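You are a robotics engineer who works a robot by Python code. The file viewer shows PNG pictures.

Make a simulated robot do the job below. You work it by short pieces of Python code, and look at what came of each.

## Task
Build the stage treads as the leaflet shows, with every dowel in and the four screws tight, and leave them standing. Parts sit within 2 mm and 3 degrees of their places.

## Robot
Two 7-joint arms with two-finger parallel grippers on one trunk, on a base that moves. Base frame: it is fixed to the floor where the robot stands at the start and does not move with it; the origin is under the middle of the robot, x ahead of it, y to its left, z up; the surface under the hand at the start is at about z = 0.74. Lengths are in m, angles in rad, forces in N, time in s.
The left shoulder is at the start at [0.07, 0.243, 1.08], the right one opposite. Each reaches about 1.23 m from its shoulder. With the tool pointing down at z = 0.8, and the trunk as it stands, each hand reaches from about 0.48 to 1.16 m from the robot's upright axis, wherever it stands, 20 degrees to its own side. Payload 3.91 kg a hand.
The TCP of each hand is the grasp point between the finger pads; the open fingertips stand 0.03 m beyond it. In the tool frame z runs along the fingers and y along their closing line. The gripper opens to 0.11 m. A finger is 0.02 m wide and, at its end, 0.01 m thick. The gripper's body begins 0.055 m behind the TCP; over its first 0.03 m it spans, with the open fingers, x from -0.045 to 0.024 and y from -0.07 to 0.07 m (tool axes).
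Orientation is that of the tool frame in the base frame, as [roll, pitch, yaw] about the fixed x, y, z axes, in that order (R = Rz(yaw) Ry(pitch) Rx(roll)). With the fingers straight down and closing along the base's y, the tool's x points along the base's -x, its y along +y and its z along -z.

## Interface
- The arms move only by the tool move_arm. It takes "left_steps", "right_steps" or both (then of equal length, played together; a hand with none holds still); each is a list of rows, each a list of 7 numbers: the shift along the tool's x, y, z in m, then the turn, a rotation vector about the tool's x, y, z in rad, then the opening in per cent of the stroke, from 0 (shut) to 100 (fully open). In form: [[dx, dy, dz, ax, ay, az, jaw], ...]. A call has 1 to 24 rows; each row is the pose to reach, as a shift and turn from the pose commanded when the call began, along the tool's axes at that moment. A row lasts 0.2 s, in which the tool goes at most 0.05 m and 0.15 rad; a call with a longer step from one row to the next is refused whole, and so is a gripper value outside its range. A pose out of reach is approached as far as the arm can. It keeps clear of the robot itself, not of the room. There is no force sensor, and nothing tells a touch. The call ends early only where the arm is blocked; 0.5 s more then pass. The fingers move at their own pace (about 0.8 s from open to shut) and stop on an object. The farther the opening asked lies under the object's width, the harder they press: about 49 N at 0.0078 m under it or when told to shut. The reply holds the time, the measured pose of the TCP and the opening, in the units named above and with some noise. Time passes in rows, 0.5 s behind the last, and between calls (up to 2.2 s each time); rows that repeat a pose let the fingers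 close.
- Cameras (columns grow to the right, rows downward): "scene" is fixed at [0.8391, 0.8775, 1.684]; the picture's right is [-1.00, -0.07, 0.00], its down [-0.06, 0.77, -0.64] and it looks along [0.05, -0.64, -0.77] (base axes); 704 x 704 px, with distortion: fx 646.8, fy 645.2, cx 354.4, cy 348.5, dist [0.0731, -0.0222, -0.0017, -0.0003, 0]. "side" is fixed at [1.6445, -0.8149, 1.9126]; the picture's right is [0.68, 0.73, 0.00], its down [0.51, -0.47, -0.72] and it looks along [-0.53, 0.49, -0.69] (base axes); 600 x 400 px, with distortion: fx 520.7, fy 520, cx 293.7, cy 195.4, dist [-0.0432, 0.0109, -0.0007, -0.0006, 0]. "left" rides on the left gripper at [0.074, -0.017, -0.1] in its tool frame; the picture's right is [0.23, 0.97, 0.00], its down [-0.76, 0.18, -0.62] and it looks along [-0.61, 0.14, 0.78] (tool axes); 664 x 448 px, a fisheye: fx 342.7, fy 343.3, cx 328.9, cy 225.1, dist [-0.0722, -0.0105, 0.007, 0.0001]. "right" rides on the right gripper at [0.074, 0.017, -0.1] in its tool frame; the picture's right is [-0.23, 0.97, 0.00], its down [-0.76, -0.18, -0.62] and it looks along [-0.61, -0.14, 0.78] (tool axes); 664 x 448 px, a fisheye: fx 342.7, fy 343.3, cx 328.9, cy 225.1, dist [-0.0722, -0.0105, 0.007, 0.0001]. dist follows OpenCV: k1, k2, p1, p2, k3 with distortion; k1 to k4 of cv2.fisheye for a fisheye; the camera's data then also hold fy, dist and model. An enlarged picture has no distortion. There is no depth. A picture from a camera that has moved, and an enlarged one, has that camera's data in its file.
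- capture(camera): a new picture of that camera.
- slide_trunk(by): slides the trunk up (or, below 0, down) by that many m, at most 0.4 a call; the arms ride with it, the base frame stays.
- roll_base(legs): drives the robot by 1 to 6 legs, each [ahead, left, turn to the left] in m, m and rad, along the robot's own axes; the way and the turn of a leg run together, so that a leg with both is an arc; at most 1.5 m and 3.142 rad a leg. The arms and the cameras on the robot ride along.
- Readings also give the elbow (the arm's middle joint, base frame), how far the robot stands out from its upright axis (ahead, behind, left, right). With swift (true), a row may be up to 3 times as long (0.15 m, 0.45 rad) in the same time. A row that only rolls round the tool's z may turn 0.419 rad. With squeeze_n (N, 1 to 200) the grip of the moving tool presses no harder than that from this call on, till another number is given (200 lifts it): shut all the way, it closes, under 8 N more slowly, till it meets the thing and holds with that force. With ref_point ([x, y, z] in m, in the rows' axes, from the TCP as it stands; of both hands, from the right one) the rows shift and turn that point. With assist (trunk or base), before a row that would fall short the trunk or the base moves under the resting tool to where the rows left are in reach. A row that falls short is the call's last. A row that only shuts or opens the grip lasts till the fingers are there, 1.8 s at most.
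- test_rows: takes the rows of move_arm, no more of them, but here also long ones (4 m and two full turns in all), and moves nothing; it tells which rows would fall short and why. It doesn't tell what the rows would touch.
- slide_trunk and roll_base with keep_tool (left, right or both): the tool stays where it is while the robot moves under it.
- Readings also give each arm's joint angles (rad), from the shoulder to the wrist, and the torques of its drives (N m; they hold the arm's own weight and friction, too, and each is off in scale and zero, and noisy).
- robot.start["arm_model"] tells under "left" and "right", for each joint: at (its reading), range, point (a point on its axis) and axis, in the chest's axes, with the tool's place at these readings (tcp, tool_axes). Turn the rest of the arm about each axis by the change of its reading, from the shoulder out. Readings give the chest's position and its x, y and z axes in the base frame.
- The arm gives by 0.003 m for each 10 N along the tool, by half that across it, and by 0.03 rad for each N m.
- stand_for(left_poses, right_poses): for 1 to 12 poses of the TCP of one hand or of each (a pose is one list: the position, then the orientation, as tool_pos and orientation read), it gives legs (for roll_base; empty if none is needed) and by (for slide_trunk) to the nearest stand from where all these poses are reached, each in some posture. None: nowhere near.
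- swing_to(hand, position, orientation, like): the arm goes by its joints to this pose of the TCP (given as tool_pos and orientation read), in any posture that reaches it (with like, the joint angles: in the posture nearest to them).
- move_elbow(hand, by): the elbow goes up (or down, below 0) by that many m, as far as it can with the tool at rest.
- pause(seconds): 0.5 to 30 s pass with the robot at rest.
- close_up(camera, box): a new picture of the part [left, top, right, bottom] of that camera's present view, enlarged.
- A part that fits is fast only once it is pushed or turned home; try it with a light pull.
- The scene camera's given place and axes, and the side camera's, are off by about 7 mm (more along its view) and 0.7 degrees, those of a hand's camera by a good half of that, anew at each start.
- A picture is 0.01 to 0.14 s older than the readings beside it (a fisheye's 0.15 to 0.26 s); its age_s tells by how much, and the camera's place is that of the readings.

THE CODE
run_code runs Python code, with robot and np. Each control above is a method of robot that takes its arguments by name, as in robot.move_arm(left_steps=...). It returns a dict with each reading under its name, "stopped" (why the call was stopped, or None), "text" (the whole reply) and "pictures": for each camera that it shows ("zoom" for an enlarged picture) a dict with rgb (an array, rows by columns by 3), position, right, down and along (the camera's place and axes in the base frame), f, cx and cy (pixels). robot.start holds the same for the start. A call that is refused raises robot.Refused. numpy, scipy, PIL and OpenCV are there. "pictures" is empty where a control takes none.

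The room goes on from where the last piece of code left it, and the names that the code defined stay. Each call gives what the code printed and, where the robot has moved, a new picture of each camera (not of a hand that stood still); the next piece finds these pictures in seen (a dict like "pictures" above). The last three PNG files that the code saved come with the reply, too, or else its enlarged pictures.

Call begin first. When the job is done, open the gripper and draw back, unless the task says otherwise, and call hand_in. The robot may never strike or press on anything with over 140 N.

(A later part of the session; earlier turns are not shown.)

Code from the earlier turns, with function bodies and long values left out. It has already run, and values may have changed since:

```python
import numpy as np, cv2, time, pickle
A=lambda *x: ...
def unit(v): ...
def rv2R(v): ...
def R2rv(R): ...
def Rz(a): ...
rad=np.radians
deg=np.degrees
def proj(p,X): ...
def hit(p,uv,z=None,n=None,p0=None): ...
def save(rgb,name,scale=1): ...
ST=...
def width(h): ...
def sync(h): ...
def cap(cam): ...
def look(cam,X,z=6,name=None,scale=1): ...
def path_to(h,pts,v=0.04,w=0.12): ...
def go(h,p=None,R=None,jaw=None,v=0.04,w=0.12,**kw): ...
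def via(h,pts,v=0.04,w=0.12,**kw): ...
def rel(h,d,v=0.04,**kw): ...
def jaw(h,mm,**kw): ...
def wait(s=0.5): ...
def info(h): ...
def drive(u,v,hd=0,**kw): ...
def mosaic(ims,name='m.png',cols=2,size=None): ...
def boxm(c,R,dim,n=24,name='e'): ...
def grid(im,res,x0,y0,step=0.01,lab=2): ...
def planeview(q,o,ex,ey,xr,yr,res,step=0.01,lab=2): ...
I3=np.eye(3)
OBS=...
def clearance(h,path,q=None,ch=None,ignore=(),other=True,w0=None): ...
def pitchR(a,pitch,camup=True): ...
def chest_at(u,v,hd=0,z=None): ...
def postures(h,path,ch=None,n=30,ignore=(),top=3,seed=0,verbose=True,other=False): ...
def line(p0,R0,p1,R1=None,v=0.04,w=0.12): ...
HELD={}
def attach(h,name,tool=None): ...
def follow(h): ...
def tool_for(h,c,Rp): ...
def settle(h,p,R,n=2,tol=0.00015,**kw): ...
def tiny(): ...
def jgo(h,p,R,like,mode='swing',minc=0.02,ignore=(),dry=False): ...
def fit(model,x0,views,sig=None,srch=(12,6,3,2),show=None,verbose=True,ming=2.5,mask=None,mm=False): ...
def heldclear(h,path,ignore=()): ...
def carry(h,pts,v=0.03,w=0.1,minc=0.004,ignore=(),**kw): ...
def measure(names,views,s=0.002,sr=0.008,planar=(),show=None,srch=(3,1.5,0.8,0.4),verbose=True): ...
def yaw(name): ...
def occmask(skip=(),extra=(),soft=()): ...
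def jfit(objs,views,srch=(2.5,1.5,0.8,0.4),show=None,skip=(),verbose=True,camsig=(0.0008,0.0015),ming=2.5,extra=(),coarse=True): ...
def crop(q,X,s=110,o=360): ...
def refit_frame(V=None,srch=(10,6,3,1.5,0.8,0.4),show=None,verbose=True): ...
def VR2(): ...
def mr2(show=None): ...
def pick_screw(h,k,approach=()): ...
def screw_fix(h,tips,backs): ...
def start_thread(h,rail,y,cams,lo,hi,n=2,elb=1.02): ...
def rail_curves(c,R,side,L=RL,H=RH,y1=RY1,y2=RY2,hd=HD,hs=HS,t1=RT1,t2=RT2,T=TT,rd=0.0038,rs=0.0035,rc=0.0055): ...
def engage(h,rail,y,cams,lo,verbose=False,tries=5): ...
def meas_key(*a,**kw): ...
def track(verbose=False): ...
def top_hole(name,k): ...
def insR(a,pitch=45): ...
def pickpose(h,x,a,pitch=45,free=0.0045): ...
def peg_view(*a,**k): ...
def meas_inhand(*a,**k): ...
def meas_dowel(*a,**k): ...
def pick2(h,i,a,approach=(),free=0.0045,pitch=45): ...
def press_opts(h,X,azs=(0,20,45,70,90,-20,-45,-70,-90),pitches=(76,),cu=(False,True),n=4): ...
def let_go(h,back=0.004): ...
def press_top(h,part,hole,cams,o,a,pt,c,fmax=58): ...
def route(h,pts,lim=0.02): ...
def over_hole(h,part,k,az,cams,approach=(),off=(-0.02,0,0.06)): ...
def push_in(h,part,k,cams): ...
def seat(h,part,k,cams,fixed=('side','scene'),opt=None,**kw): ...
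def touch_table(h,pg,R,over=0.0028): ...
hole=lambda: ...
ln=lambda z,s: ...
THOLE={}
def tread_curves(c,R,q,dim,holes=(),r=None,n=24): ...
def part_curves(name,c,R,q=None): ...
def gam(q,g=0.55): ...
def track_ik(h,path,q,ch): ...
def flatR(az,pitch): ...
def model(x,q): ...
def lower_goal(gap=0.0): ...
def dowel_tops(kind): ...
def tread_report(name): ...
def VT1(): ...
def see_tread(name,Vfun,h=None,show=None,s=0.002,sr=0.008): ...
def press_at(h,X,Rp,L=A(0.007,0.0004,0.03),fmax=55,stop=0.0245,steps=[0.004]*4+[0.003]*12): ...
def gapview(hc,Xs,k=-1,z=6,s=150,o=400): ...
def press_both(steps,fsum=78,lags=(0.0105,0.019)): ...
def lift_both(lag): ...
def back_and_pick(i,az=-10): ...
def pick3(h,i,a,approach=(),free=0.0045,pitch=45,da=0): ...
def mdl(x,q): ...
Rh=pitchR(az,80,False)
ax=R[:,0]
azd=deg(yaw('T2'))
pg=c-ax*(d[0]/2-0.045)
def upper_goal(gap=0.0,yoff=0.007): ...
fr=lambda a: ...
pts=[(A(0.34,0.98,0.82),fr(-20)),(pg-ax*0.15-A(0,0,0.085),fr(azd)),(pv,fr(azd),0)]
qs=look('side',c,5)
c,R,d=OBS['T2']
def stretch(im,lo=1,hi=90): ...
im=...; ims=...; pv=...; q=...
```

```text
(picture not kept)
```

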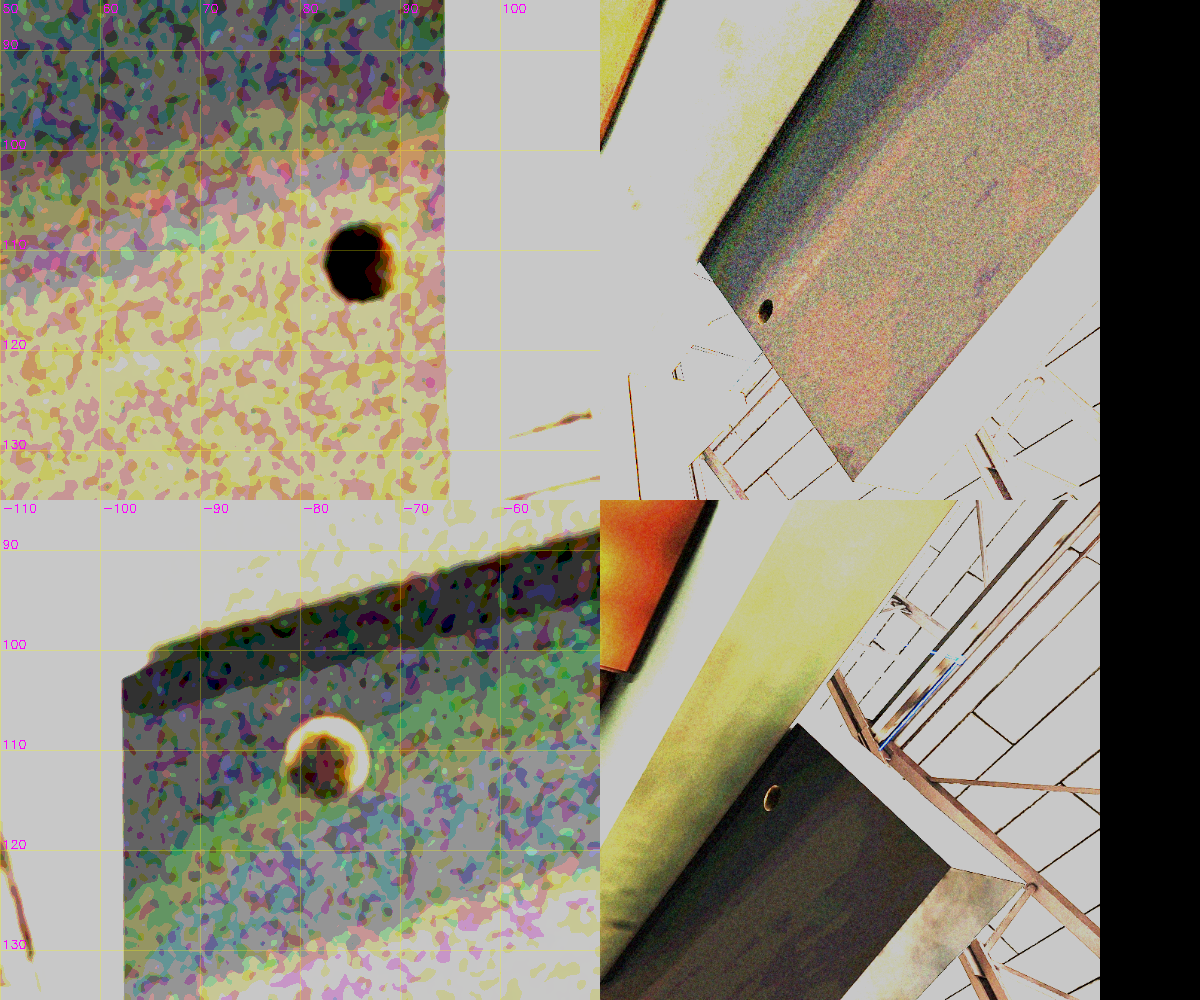

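```python
tiny()
OBS['T2']=(c,R,(0.3588,0.1917,0.018)); THOLE['T2']=[(sx*0.110,y) for sx in(-1,1) for y in(-0.08685,0.07485)]; d=OBS['T2'][2]
via('left',[(pg-ax*0.15+R[:,1]*0.05-A(0,0,0.09),fr(azd)),(A(0.34,0.98,0.82),fr(-20)),(A(0.48,1.0,0.98),fr(-25))])
def upper_goal(gap=0.0):
    Hs=np.array([top_hole(n,k)[0] for n in('P2','P1') for k in(0,1)]); m=Hs.mean(0); xv=unit((Hs[1]+Hs[3]-Hs[0]-Hs[2])*A(1,1,0)); yv=np.cross([0,0,1],xv); R=np.stack([xv,yv,A(0,0,1)],1)
    return m-R@A(0,(0.07485-0.08685)/2,-0.009-gap),R
cg,Rg_=upper_goal(0.03); print(cg,Rg_.round(3)); azg=deg(np.arctan2(Rg_[1,0],Rg_[0,0])); pm=cg-Rg_[:,0]*(d[0]/2-0.045); print(pm,azg)
for bv in (1.3,1.42):
  for nm,F in (('camL',I3),('camR',Rz(np.pi))):
    f_=lambda a:flatR(a,0)@F
    # grip, lift, turn; then the mount pose expressed relative to a base at (0.05,0.1)
    sh=A(-0.03-0.05,bv-0.1,0)
    pts=[(pg-ax*0.12,f_(azd)),(pg,f_(azd)),(A(0.52,0.85,0.85),f_(-5)),(A(0.62,0.90,1.0),f_(25)),(A(0.72,bv-0.25,1.10),f_(60)),(pm+sh+A(0,0,0.03),f_(azg)),(pm+sh-A(0,0,0.03),f_(azg))]
    path=[pts[0]+(40,)]
    for a,b in zip(pts,pts[1:]): path+=line(a[0],a[1],b[0],b[1])
    print(bv,nm); postures('right',path,chest_at(-0.03,bv,0,1.43),ignore=['T2'],top=2)
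```

```text
[0.8708 0.2574 1.0597] [[-0.036 -0.999  0.   ]
 [ 0.999 -0.036  0.   ]
 [-0.     0.     1.   ]]
[0.8757 0.1231 1.0597] 92.08090348504896
1.3 camL
 1.41 [ 0.05  1.01 -1.39  1.8   1.84  1.55  0.75] -> [ 1.27  0.54 -1.87  1.37  0.33  0.82  2.44] marg 0.44 j6 j6 0.41 clr 0.178 self 0.14 jump 0.23
 1.32 [-0.48  0.8  -0.63  1.8   1.55  1.14  0.7 ] -> [ 1.18  0.56 -1.73  1.37  0.17  0.8   2.55] marg 0.40 j7 j6 0.32 clr 0.178 self 0.14 jump 0.23
1.3 camR
 1.43 [ 0.02  1.01 -1.35  1.8   1.82  1.53 -2.4 ] -> [ 1.26  0.54 -1.86  1.37  0.32  0.82 -0.69] marg 0.46 j6 j6 0.40 clr 0.178 self 0.14 jump 0.23
 1.42 [-0.5   0.78 -0.59  1.8   1.52  1.11 -2.44] -> [ 1.18  0.56 -1.73  1.37  0.16  0.8  -0.59] marg 0.52 j7 j6 0.31 clr 0.178 self 0.14 jump 0.23
1.42 camL
 1.37 [ 0.55  1.11 -2.05  1.72 -1.1  -1.72 -2.11] -> [ 1.43  0.47 -2.15  1.37 -2.49 -0.9  -0.89] marg 0.27 j6 j6 0.56 clr 0.178 self 0.22 jump 0.13
 1.37 [ 0.57  1.1  -2.07  1.72  2.04  1.73  1.04] -> [ 1.43  0.47 -2.16  1.37  0.66  0.91  2.24] marg 0.27 j6 j6 0.57 clr 0.178 self 0.22 jump 0.13
1.42 camR
 1.49 [ 0.14  1.14 -1.5   1.72  1.88  1.54 -2.18] -> [ 1.25  0.54 -1.85  1.37  0.3   0.82 -0.68] marg 0.46 j6 j6 0.44 clr 0.178 self 0.22 jump 0.14
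 1.48 [-0.52  0.94 -0.57  1.72  1.57  1.14 -2.25] -> [ 1.11  0.56 -1.61  1.37  0.02  0.8  -0.5 ] marg 0.61 j4 j6 0.38 clr 0.178 self 0.21 jump 0.17
at 4187 s; pictures: scene, left, side, t.png
```

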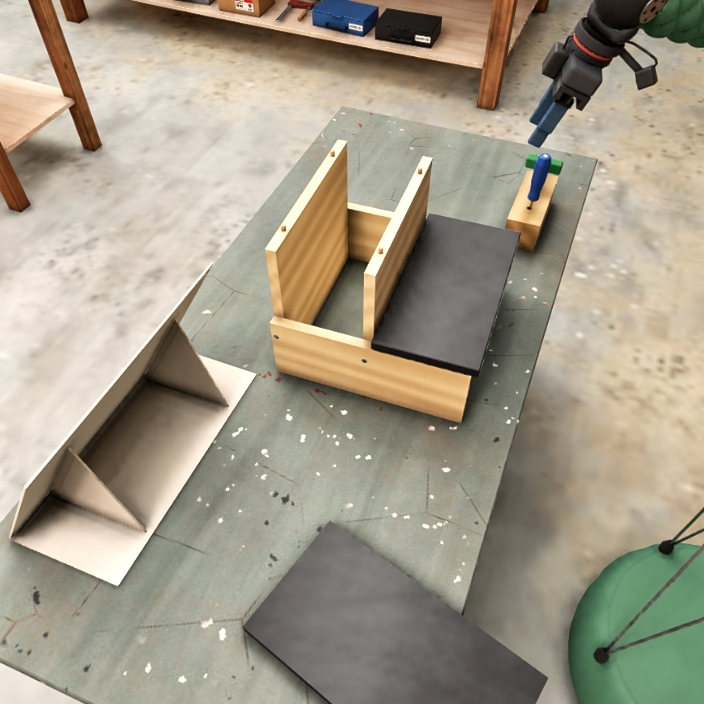

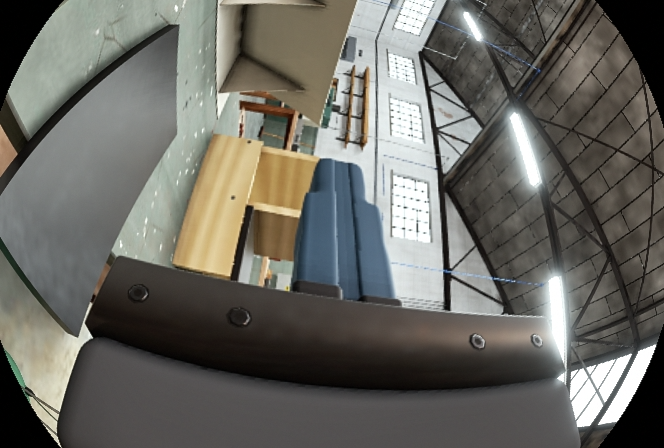

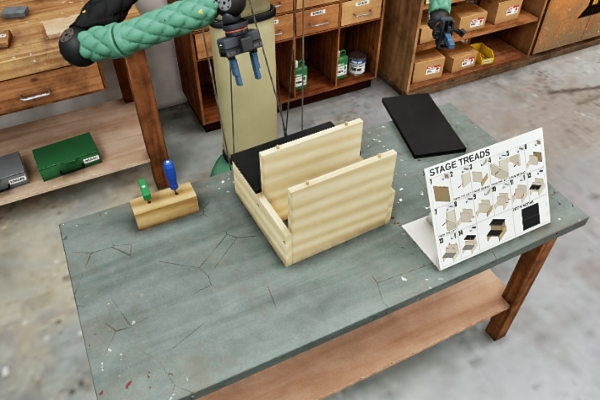

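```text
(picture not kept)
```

```python
S=cap('side'); im=cv2.resize(S['rgb'],None,fx=2.5,fy=2.5,interpolation=cv2.INTER_CUBIC)
for bv in (0.42,0.9,1.4):
    a=np.linspace(0,2*np.pi,60); X=np.stack([-0.03+0.36*np.cos(a),bv+0.36*np.sin(a),0*a],1); uv=proj(S,X)*2.5
    cv2.polylines(im,[uv.astype(np.int32)],True,(255,255,0),1)
X=A([[-0.3,1.2,0],[0.6,1.2,0],[0.6,2.3,0],[-0.3,2.3,0]]); cv2.polylines(im,[(proj(S,X)*2.5).astype(np.int32)],True,(255,0,255),1)
save(im[:600,500:],'m.png'); print(ST['stands out'])
```

```text
[0.653, 0.27, 0.862, 0.76]
at 4187 s; pictures: m.png
```

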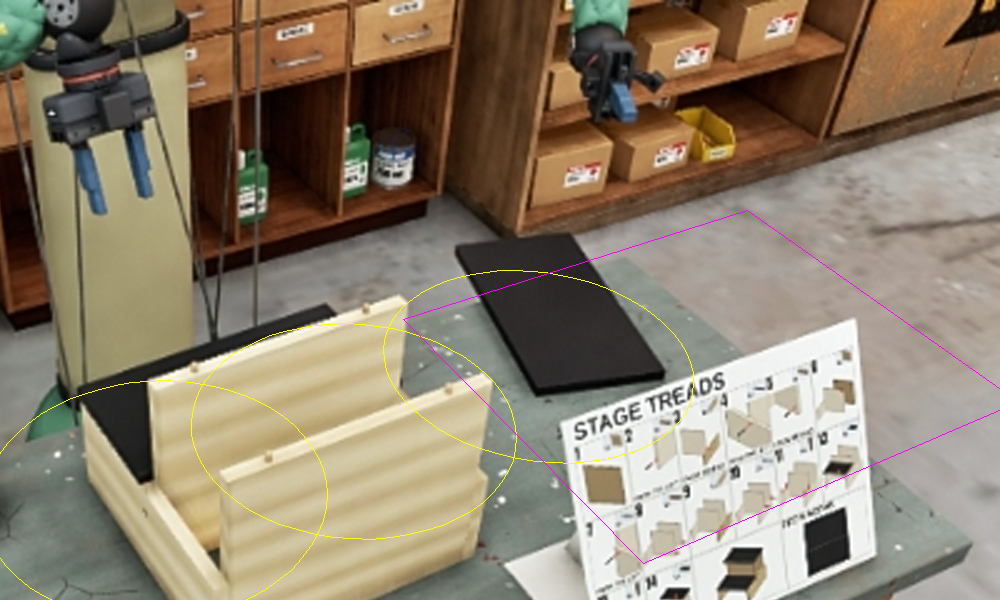

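```python
tiny()
print(hit(S,A(408,94),0).round(2),hit(S,A(530,56),0).round(2))
Rl=pitchR(rad(110),80,False)
pts=[(A(0.55,1.02,1.02),pitchR(rad(-25),50,False)@Rz(-0.0)),(A(0.50,1.05,1.0),pitchR(rad(30),80,False)),(A(0.42,1.10,0.95),Rl)]
o=postures('left',[(pts[-1][0],Rl,0)],top=3)
jgo('left',pts[-1][0],Rl,o[0][1],dry=True); info('left')
```

```text
[-0.48  1.67  0.  ] [-0.49  2.78  0.  ]
 1.68 [-0.66  1.99 -0.36  2.   -1.85  0.64 -0.5 ] -> [-0.63  2.   -0.39  2.01 -1.85  0.62 -0.5 ] marg 0.50 j4 j6 0.62 clr 0.348 self 0.28 jump 0.00
 1.68 [ 0.14  1.68 -0.87  2.   -1.95  1.   -0.67] -> [ 0.13  1.7  -0.88  2.01 -1.95  0.98 -0.67] marg 0.50 j4 j6 0.98 clr 0.348 self 0.28 jump 0.00
 1.68 [ 0.57  1.66 -1.27  2.   -1.97  1.04 -0.69] -> [ 0.57  1.67 -1.27  2.01 -1.96  1.04 -0.69] marg 0.50 j4 j6 1.04 clr 0.348 self 0.28 jump 0.00
[-0.63  2.   -0.39  2.01 -1.85  0.62 -0.5 ] 21 {}
left p [0.4794 0.9983 0.9814] z [ 0.908 -0.419 -0.007] x [ 0.419  0.908 -0.001] w 0.1 err [-0.6 -1.7  1.4] [2. 7. 4.] q [ 0.15  1.6  -1.24  1.92  1.27  1.01 -1.7 ] elb [0.08 1.2  1.42]
at 4187 s; pictures: t.png
```

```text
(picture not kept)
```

```python
tiny()
OBS['shelves']=(A(-0.75,2.3,1.0),I3,(0.56,1.3,2.0))
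jgo('left',A(0.42,1.10,1.02),Rl,o[2][1]); wait(0.7); q=cap('left'); im=q['rgb'].copy()
a=np.linspace(0,2*np.pi,60); X=np.stack([-0.01+0.36*np.cos(a),1.4+0.36*np.sin(a),0*a],1); cv2.polylines(im,[proj(q,X).astype(np.int32)],True,(255,255,0),1); save(im,'m.png',1.5); info('left')
```

```text
left p [0.42   1.0995 1.0198] z [-0.065  0.161 -0.985] x [ 0.34  -0.925 -0.173] w 0.1 err [ 0.  -0.5 -0.2] [-2.  5.  4.] q [ 0.57  1.76 -1.19  2.08 -1.88  1.09 -0.72] elb [0.04 1.2  1.5 ]
at 4194 s; pictures: scene, left, side, t.png, m.png
```

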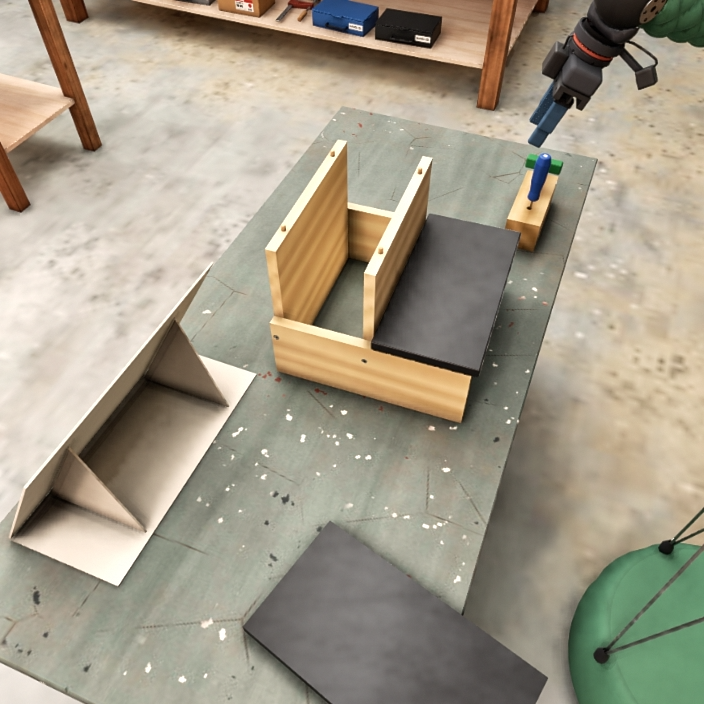

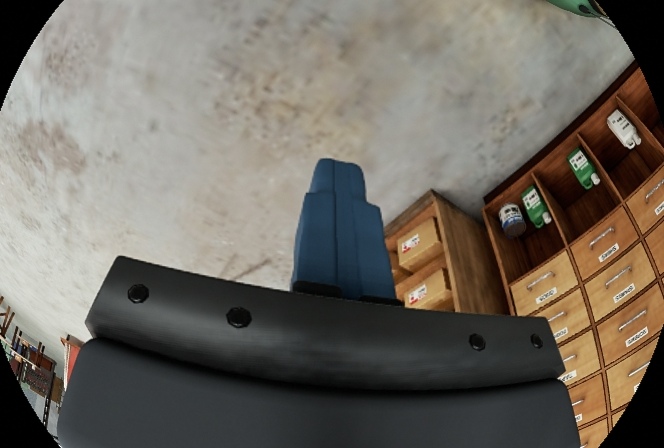

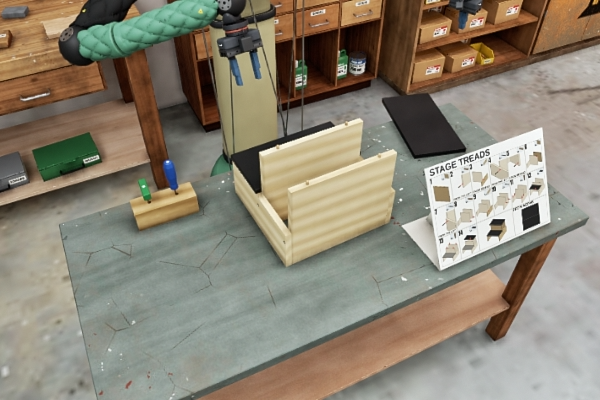

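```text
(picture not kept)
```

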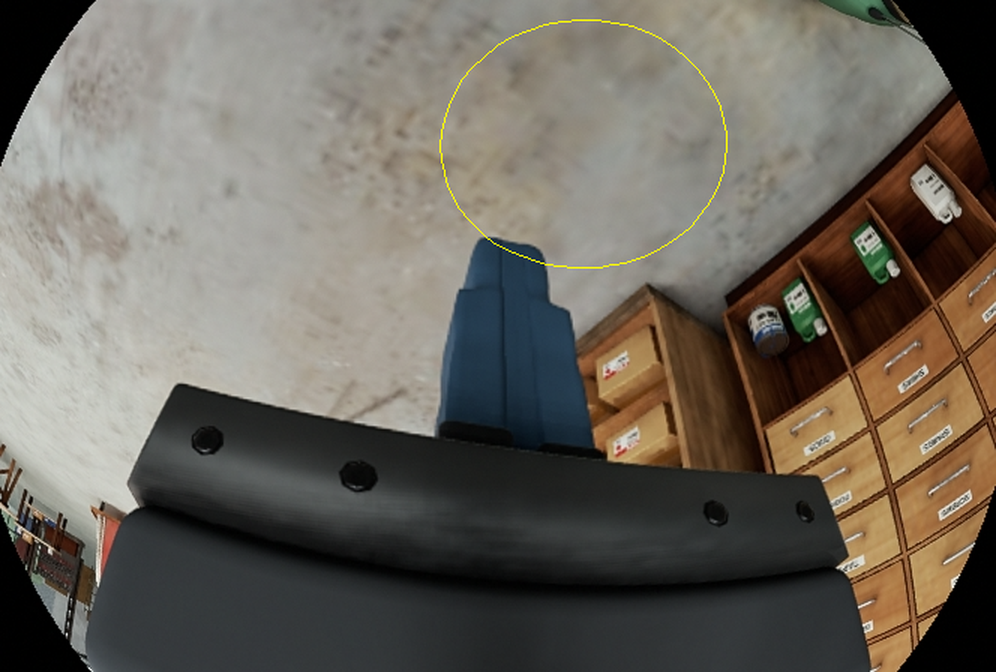

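```python
tiny()
drive(-0.02,1.40); info('right')
fr=lambda a:flatR(a,0)@Rz(np.pi)
wait(0.6); measure(['T2'],[look('scene',OBS['T2'][0],2.2),look('side',OBS['T2'][0],5)],s=0.002,sr=0.01,planar=('T2',),srch=(3,1.5,0.8)); c,R,d=OBS['T2']; ax=R[:,0]; azd=deg(yaw('T2')); pg=c-ax*(d[0]/2-0.045); print(c,azd,pg)
a0=A(0.42,0.80,0.98)
path=[(a0,fr(-5),40)]+line(a0,fr(-5),A(0.34,0.86,0.84),fr(azd))+line(A(0.34,0.86,0.84),fr(azd),pg-ax*0.12)+line(pg-ax*0.12,fr(azd),pg)
o=postures('right',path,ignore=['T2'],top=5)
```

```text
base [-0.0167  1.4002 -0.0178]
right p [0.6092 1.1162 1.1623] z [ 0.339  0.049 -0.939] x [-0.928 -0.148 -0.343] w 48.8 err [0. 0. 0.] [0. 0. 0.] q [ 0.57  0.94 -0.61  2.29  0.93 -1.7   0.77] elb [0.25 0.73 1.17]
inl [(68, 71), (84, 130)] | d [-0.0, -0.5, 0.0, 0.0, 0.0, 3.2] | sd [0.12, 0.11, 0.01]
[0.6023 0.8247 0.7484] -15.125223886923287 [0.4725 0.8597 0.7484]
 1.59 [-0.21  1.57 -0.98  2.05  1.82  1.26 -2.11] -> [-0.07  1.05 -1.02  1.64  1.79  1.22 -2.24] marg 0.44 j4 j6 1.22 clr 0.192 self 0.21 jump 0.07
 1.59 [-0.12  1.57 -1.07  2.05 -1.32 -1.26  1.03] -> [-0.01  1.07 -1.1   1.64 -1.33 -1.25  0.91] marg 0.44 j4 j6 1.25 clr 0.192 self 0.21 jump 0.07
 1.48 [ 0.56  1.57 -1.74  2.05 -1.32 -1.27  1.03] -> [ 0.49  1.1  -1.78  1.64 -1.12 -1.49  1.  ] marg 0.34 j6 j6 1.27 clr 0.192 self 0.21 jump 0.08
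 1.47 [ 0.6   1.57 -1.79  2.05  1.82  1.27 -2.11] -> [ 0.52  1.09 -1.83  1.64  2.03  1.51 -2.13] marg 0.33 j6 j6 1.27 clr 0.192 self 0.21 jump 0.08
 1.32 [-0.9   1.56 -0.28  2.05 -1.33 -1.25  1.03] -> [-0.38  0.86 -0.5   1.64 -1.58 -0.94  0.87] marg 0.23 j1 j6 0.94 clr 0.192 self 0.20 jump 0.18
at 4201 s; pictures: scene, right, left, side, t.png
```

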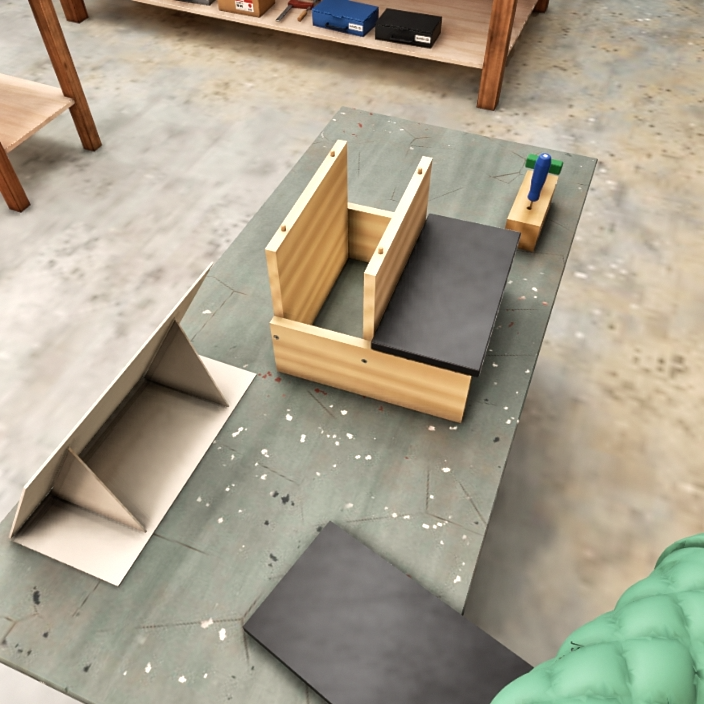

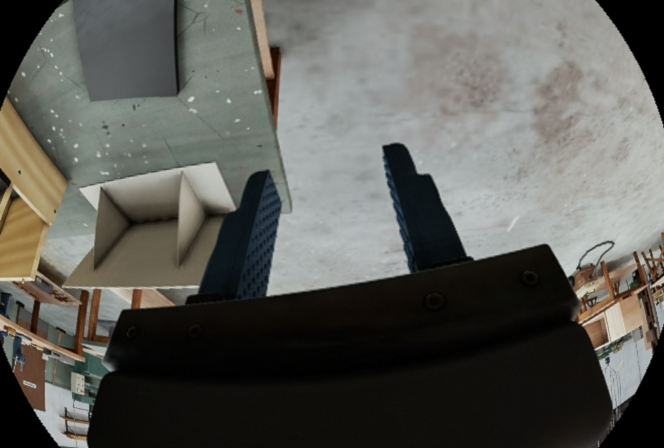

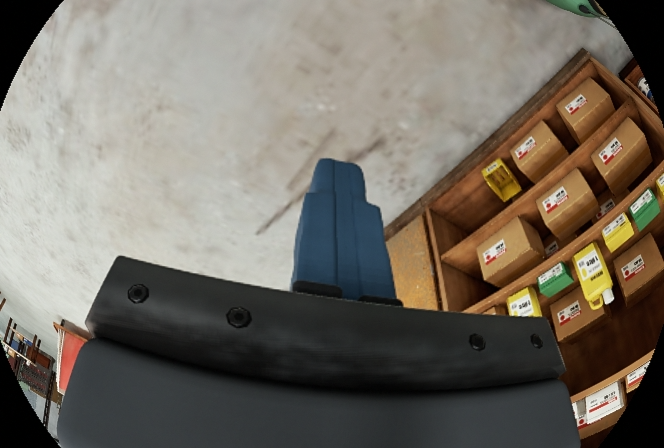

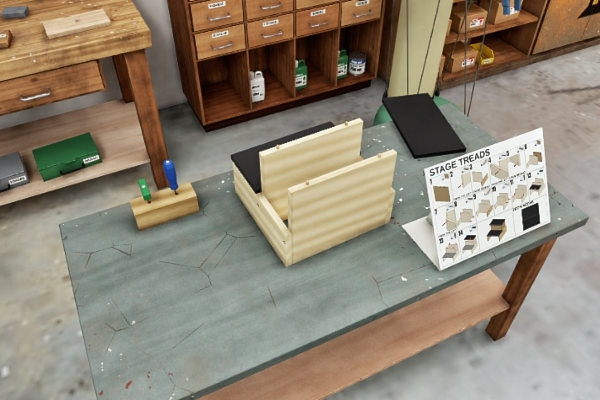

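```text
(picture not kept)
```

```python
tiny()
like=[0.1,1.57,-1.28,2.05,1.82,1.26,-2.11]
jgo('right',a0+A(0.03,-0.02,0.03),fr(-5),like,dry=True)
jgo('right',a0+A(0.03,-0.02,0.03),fr(-5),like); info('right')
pts=[(A(0.35,0.85,0.85),fr(azd),45),(pg-ax*0.12,fr(azd)),(pg-ax*0.09,fr(azd))]
route('right',pts,0.04); via('right',pts); sync('right'); settle('right',pg-ax*0.09,fr(azd),1); wait(0.7)
measure(['T2'],[look('right',pg,1.5),look('scene',OBS['T2'][0],2.2),look('side',OBS['T2'][0],5)],s=0.001,sr=0.005,planar=('T2',),show='f.png'); c,R,d=OBS['T2']
t,Rt=jfit.tool['right']; print('tool in board frame',((t-c)@R*1000).round(1),(R2rv(Rt@fr(deg(yaw('T2'))).T)*1000).round(0)); info('right')
```

```text
[ 0.13  1.63 -1.25  2.07  1.86  1.21 -2.08] 31 {}
right p [0.4504 0.7811 1.0098] z [ 0.996 -0.084 -0.   ] x [-0.084 -0.996  0.004] w 48.8 err [ 0.4  1.1 -0.2] [-4.  1.  3.] q [ 0.    1.62 -1.13  2.07  1.86  1.22 -2.09] elb [0.06 0.62 1.43]
route {('finger', 'T2'): (0.0218, 9)} [-0.05  1.1  -1.23  1.71  1.8   1.41 -2.23] marg 0.45 j6 1.26
inl [(217, 268), (73, 74), (85, 130)] | d [-0.0, -0.0, 0.0, 0.0, 0.0, -0.1] [-2.5, 2.6, -1.7, 0.2, 1.0, 0.0] | sd [0.12, 0.11, 0.01] [0.6, 0.4, 0.14]
tool in board frame [-228.4    1.3   -1.1] [-1.  3. -1.]
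right p [0.3846 0.883  0.7491] z [ 0.965 -0.262 -0.001] x [-0.262 -0.965  0.002] w 48.8 err [-1.  -0.3  0.7] [-2.  2. -1.] q [ 0.02  1.11 -1.32  1.71  1.82  1.45 -2.22] elb [0.06 0.69 1.17]
at 4212 s; pictures: scene, right, side, t.png, f.png
```

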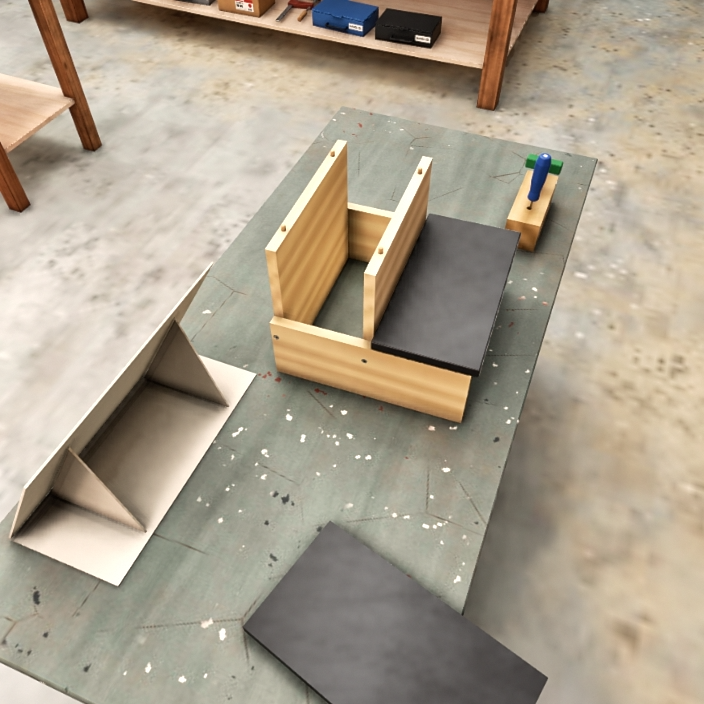

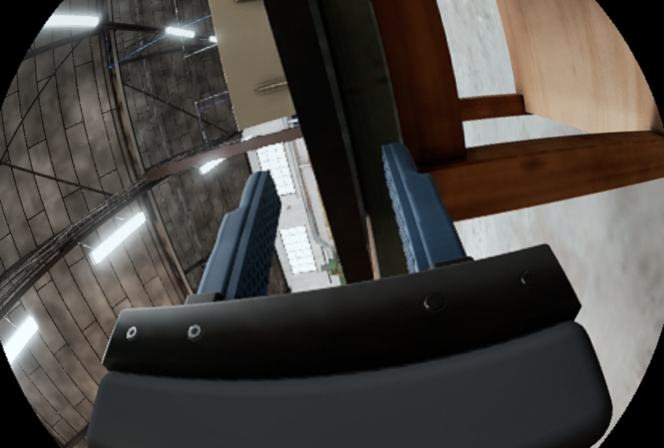

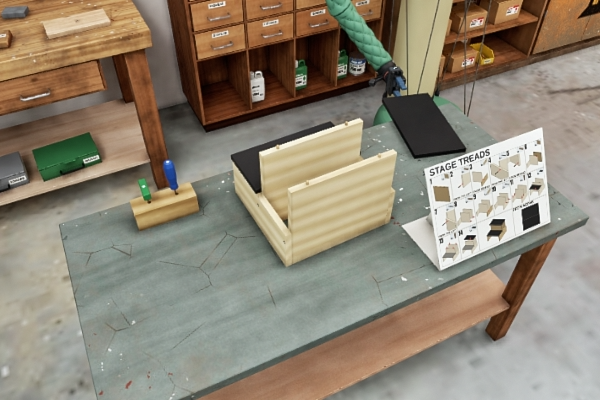

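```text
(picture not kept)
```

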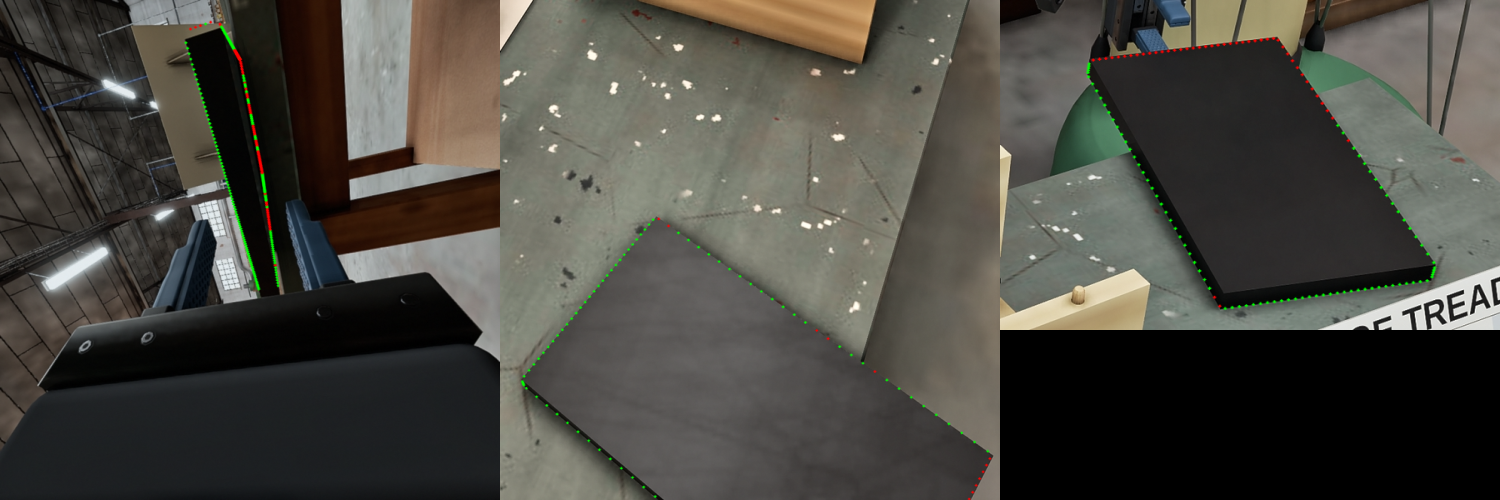

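```python
tiny()
rel('right',ax*0.05+A(0,0,0.001),v=0.015,safe=False,) ; jaw('right',30,safe=False); rel('right',ax*0.042,v=0.01,safe=False); info('right')
jaw('right',0,safe=False,squeeze_n=200); info('right')
attach('right','T2'); print(HELD['right'][1].round(4))
rel('right',[0,0,0.03],v=0.006,safe=False); follow('right'); info('right'); wait(0.7)
measure(['T2'],[look('scene',OBS['T2'][0],2.2),look('side',OBS['T2'][0],5)],s=0.003,sr=0.03,show='f.png',srch=(5,3,1.5,0.8)); print(OBS['T2'][0],OBS['T2'][1][:,2]); attach('right','T2')
```

```text
right p [0.473  0.8602 0.7497] z [ 0.965 -0.263  0.005] x [-0.263 -0.965 -0.002] w 30.1 err [-1.5  1.   0.3] [ 1. -5. -2.] q [ 0.12  1.08 -1.28  1.62  1.86  1.32 -2.21] elb [0.09 0.7  1.16]
right p [0.4732 0.8604 0.7502] z [ 0.965 -0.261 -0.005] x [-0.261 -0.965  0.   ] w 17.7 err [-1.2  1.2  0.8] [ 1.  5. -0.] q [ 0.12  1.08 -1.28  1.63  1.87  1.31 -2.21] elb [0.09 0.7  1.16]
[0.0008 0.0011 0.1339]
right p [0.476  0.8585 0.7807] z [ 0.966 -0.26  -0.002] x [-0.26  -0.966 -0.001] w 17.7 err [ 1.5 -0.7  1.3] [2. 2. 1.] q [ 0.13  1.13 -1.29  1.7   1.9   1.32 -2.24] elb [0.09 0.68 1.18]
inl [(64, 72), (108, 122)] | d [-1.8, 0.3, -0.8, 13.8, 10.1, -0.3] | sd [0.11, 0.1, 0.14]
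[0.6033 0.8232 0.7786] [ 0.0069 -0.014   0.9999]
at 4219 s; pictures: scene, right, side, t.png, f.png
```

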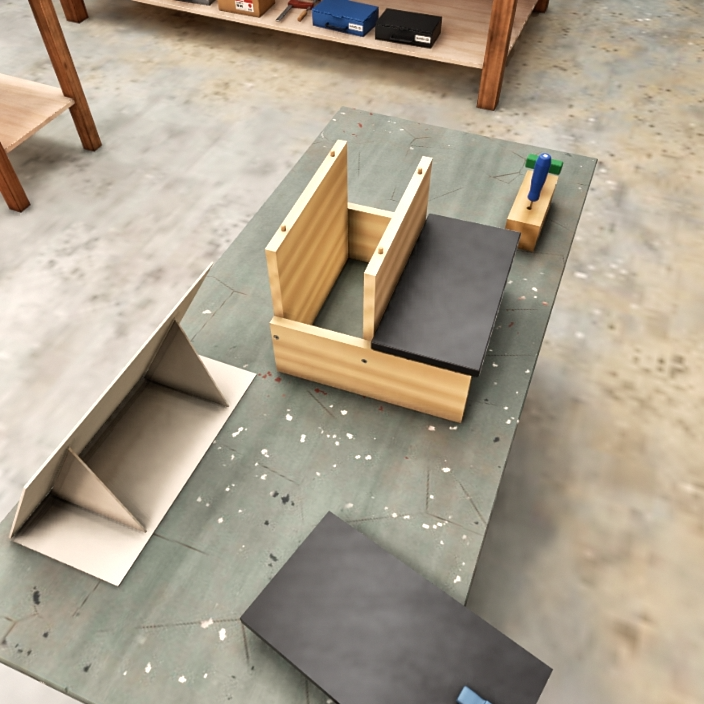

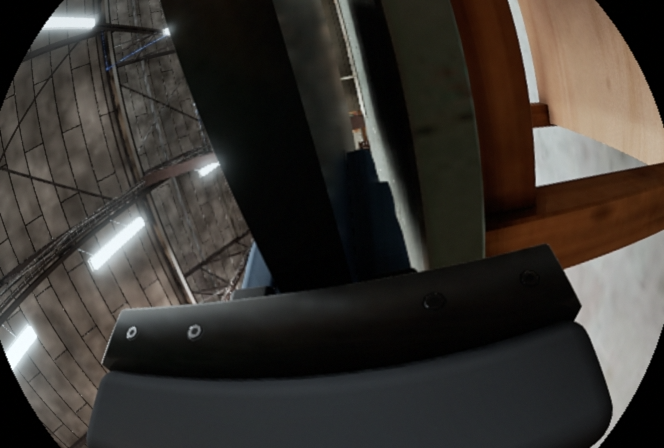

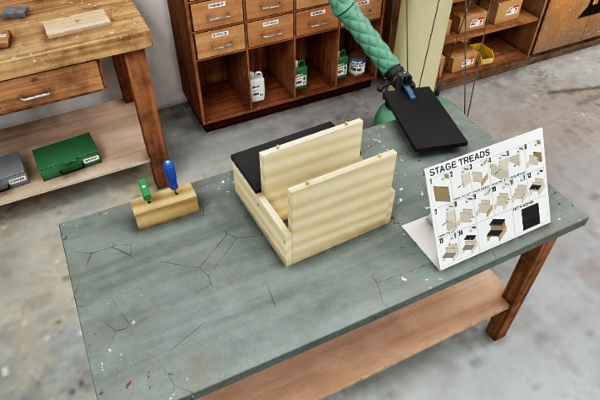

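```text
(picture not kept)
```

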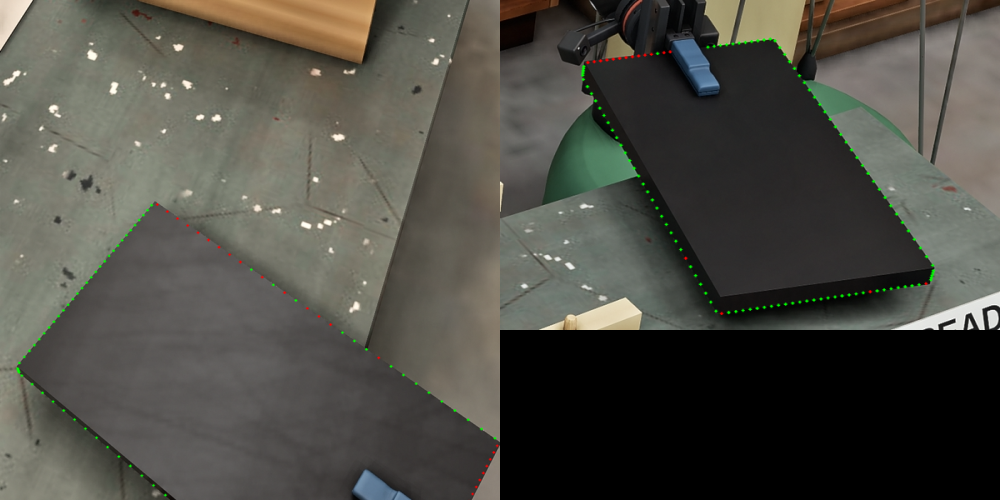

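```python
tiny()
pts=[(A(0.52,0.85,0.87),fr(-8)),(A(0.60,0.88,1.0),fr(10)),(A(0.66,0.96,1.10),fr(40)),(A(0.70,1.10,1.15),fr(70))]
path=path_to('right',pts,0.03,0.1); print({k:v for k,v in heldclear('right',path).items() if v[0]<0.1}); 
w,qs=clearance('right',path,ignore=['T2']); qs=np.array(qs); print({k:v for k,v in w.items() if v[0]<0.05}, qs[::5].round(2))
carry('right',pts,v=0.025,w=0.07); info('right')
```

```text
{'table': (0.0508, 0), 'leaflet': (0.0947, 10)}
{('finger', 'table'): (0.0442, 0)} [[ 0.15  1.17 -1.28  1.74  1.9   1.29 -2.24]
 [ 0.26  1.32 -1.25  1.89  1.85  1.07 -2.22]
 [ 0.39  1.41 -1.2   1.96  1.67  0.75 -2.06]
 [ 0.61  1.4  -1.2   1.93  0.94  0.49 -1.33]
 [ 0.97  1.24 -1.43  1.86  0.25  0.59 -0.65]]
right p [0.6993 1.0996 1.1499] z [ 0.345  0.939 -0.009] x [ 0.939 -0.345  0.011] w 17.7 err [-0.7 -0.4 -0.1] [-12.  -7.  -3.] q [ 1.03  1.22 -1.46  1.86  0.16  0.63 -0.58] elb [0.24 0.66 1.33]
at 4225 s; pictures: scene, right, side, t.png
```

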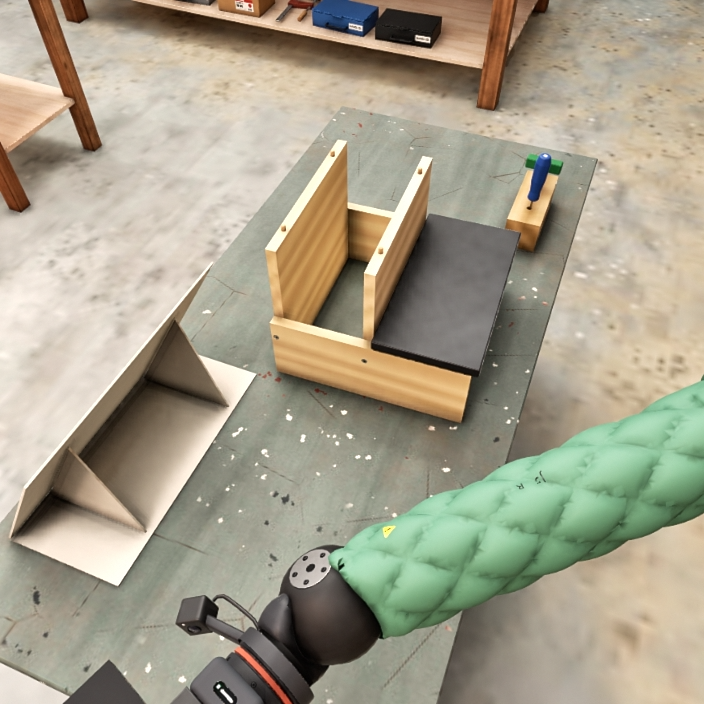

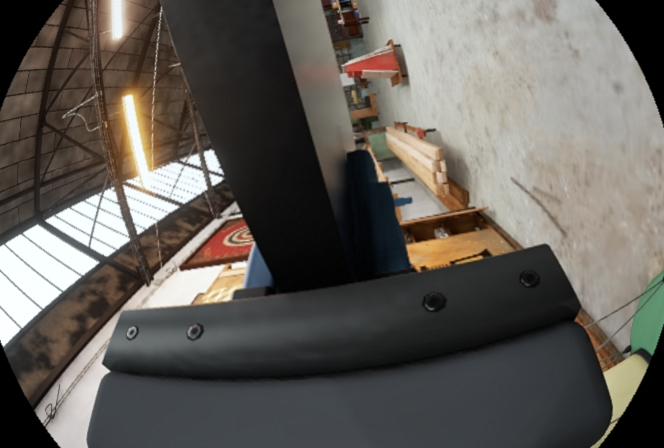

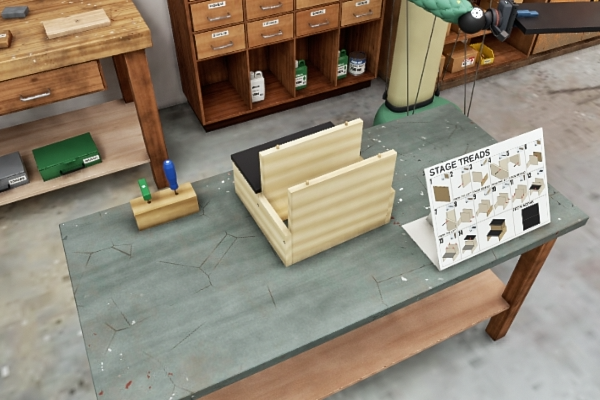

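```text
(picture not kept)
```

```python
tiny()
drive(0.0,0.80); print(width('right'))
drive(0.08,0.24); follow('right'); info('right'); wait(0.7)
c=OBS['T2'][0]
measure(['T2'],[look('scene',c,2.2),look('side',c,3)],s=0.003,sr=0.02,show='f.png',srch=(5,3,1.5,0.8)); print(OBS['T2'][0],OBS['T2'][1][:,2]); attach('right','T2'); print(HELD['right'][1].round(4))
```

```text
base [ 0.005   0.8097 -0.0088]
0.0177
base [ 0.0801  0.2454 -0.0198]
right p [ 0.7936 -0.0568  1.149 ] z [ 0.341  0.94  -0.004] x [ 0.94  -0.341  0.001] w 17.7 err [0. 0. 0.] [0. 0. 0.] q [ 1.02  1.21 -1.46  1.85  0.17  0.64 -0.58] elb [ 0.33 -0.5   1.33]
inl [(101, 123), (80, 115)] | d [-0.8, 0.2, -0.4, -4.8, -11.2, -3.9] | sd [0.18, 0.14, 0.11]
[0.8388 0.0673 1.1471] [0.0002 0.0106 0.9999]
[-0.0008  0.0014  0.1316]
at 4235 s; pictures: scene, right, left, side, t.png, f.png
```

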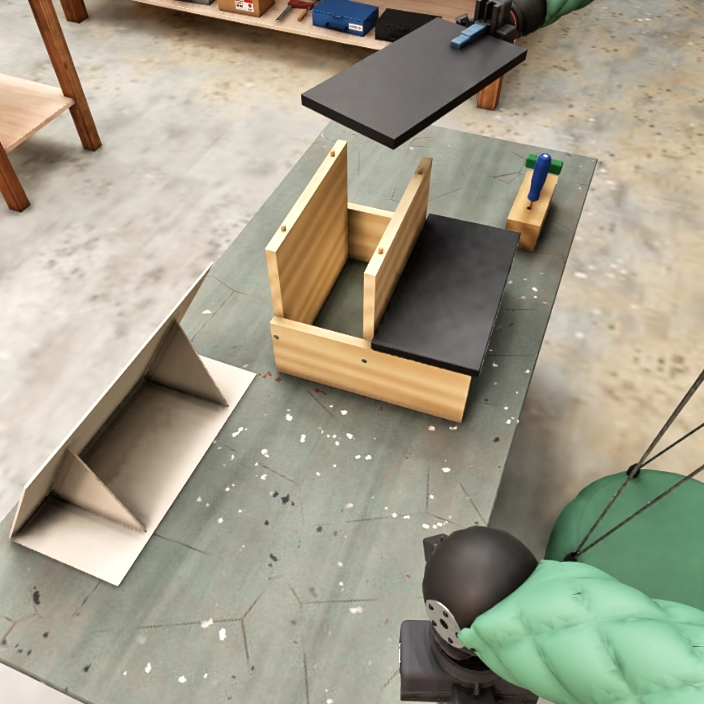

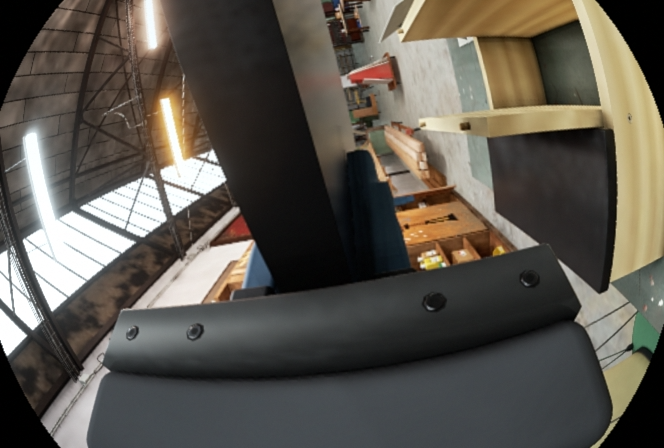

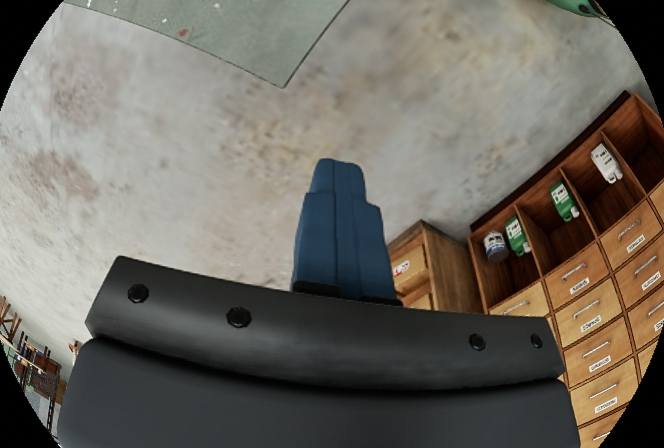

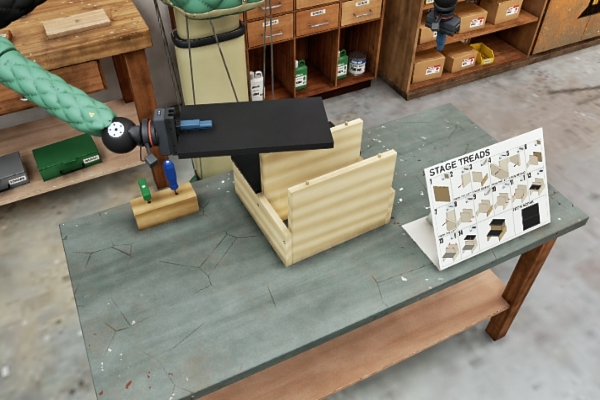

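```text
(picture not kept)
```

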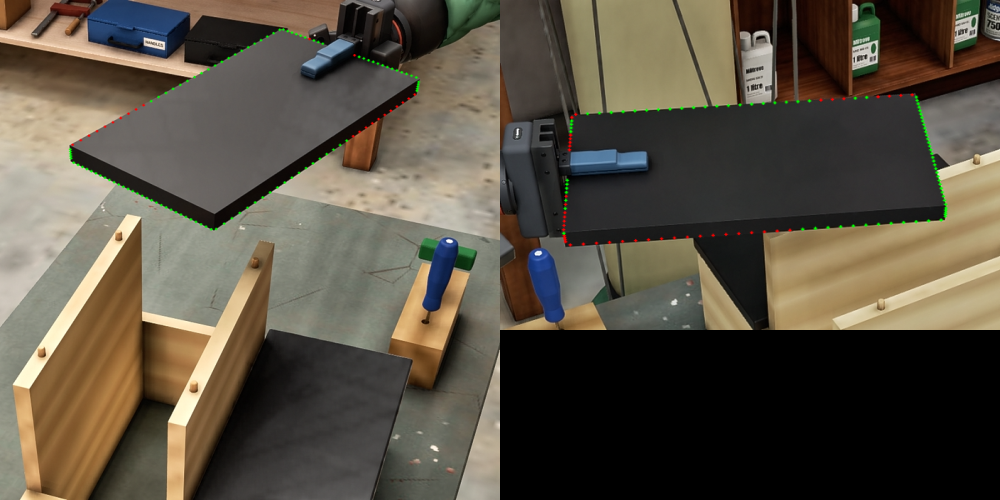

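```python
tiny()
cg,Rg_=upper_goal(0.06); p1,R1=tool_for('right',cg+A(0,0,0.02),Rg_); p2,R2=tool_for('right',cg,Rg_)
carry('right',[(p1+A(-0.02,-0.03,0.03),R1),(p1,R1),(p2,R2)],v=0.02,w=0.06); info('right'); wait(0.7)
def VT2():
    c=upper_goal()[0]; return [look('scene',c+A(0.0,0,-0.03),2.3),look('side',c+A(0.0,0,-0.04),3),look('scene',c+A(0.0,0.16,0),4),look('side',c+A(0.02,-0.13,0),5)]
V=VT2(); refit_frame(V,srch=(3,1.5,0.8,0.4),verbose=True)
c,R,d=OBS['T2']; print(d)
for r_ in (None,0.001,0.002):
    def mdl(x,q):
        dd=(d[0]+x[6],d[1]+x[7],0.018+x[8]); cc=c+x[:3]; Rr=rv2R(x[3:6])@R
        return boxm(cc,Rr,dd,n=40) if r_ is None else tread_curves(cc,Rr,q,dd,r=r_,n=40)
    x=fit(mdl,np.zeros(9),V,sig=[.003]*3+[.02]*3+[.002,.002,.0005],srch=(4,2,1,0.5),mm=True,show='f.png' if r_ is None else None,mask=occmask(['T2']))
    print(r_,(x*1000).round(1))
X=c+R@A(d[0]/2,d[1]/2,0); X2=c+R@A(d[0]/2,-d[1]/2,0)
mosaic([crop(gam(look('scene',X,6),0.7),X,90,450),crop(gam(look('scene',X2,6),0.7),X2,90,450),crop(gam(look('side',X2,6),0.7),X2,90,450)],'m.png',3)
```

```text
right p [0.8775 0.1274 1.0909] z [-0.037  0.999  0.006] x [ 0.999  0.037 -0.002] w 17.7 err [0.5 1.4 0.6] [-0.  2. -3.] q [ 1.16  0.78 -1.61  1.51  0.02  0.9  -0.46] elb [ 0.51 -0.36  1.27]
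frame moved [ 0.3 -0.1] -0.2 u_mid,v_L [0.7905 0.4342] yaw 29.7 [(312, 331), (311, 334), (218, 228), (97, 131)]
(0.3588, 0.1917, 0.018)
fit inliers [(246, 249), (194, 196), (132, 132), (80, 81)] sd [0.05 0.07 0.06 0.39 0.64 0.38 0.13 0.09 0.08]
None [ 0.7 -1.9  0.6  6.1 -0.6  3.   0.3 -0.3 -0.4]
fit inliers [(163, 164), (135, 135), (73, 73), (38, 38)] sd [0.06 0.08 0.06 0.46 0.81 0.49 0.22 0.15 0.2 ]
0.001 [ 0.7 -1.9  0.6  6.3 -1.1  3.   0.7  0.1  0.4]
fit inliers [(163, 164), (136, 136), (73, 73), (38, 38)] sd [0.06 0.08 0.06 0.47 0.83 0.5  0.22 0.15 0.21]
0.002 [ 0.7 -1.8  0.6  6.2 -0.8  2.9  1.2  0.6  0.9]
at 4239 s; pictures: scene, right, side, t.png, f.png, m.png
```

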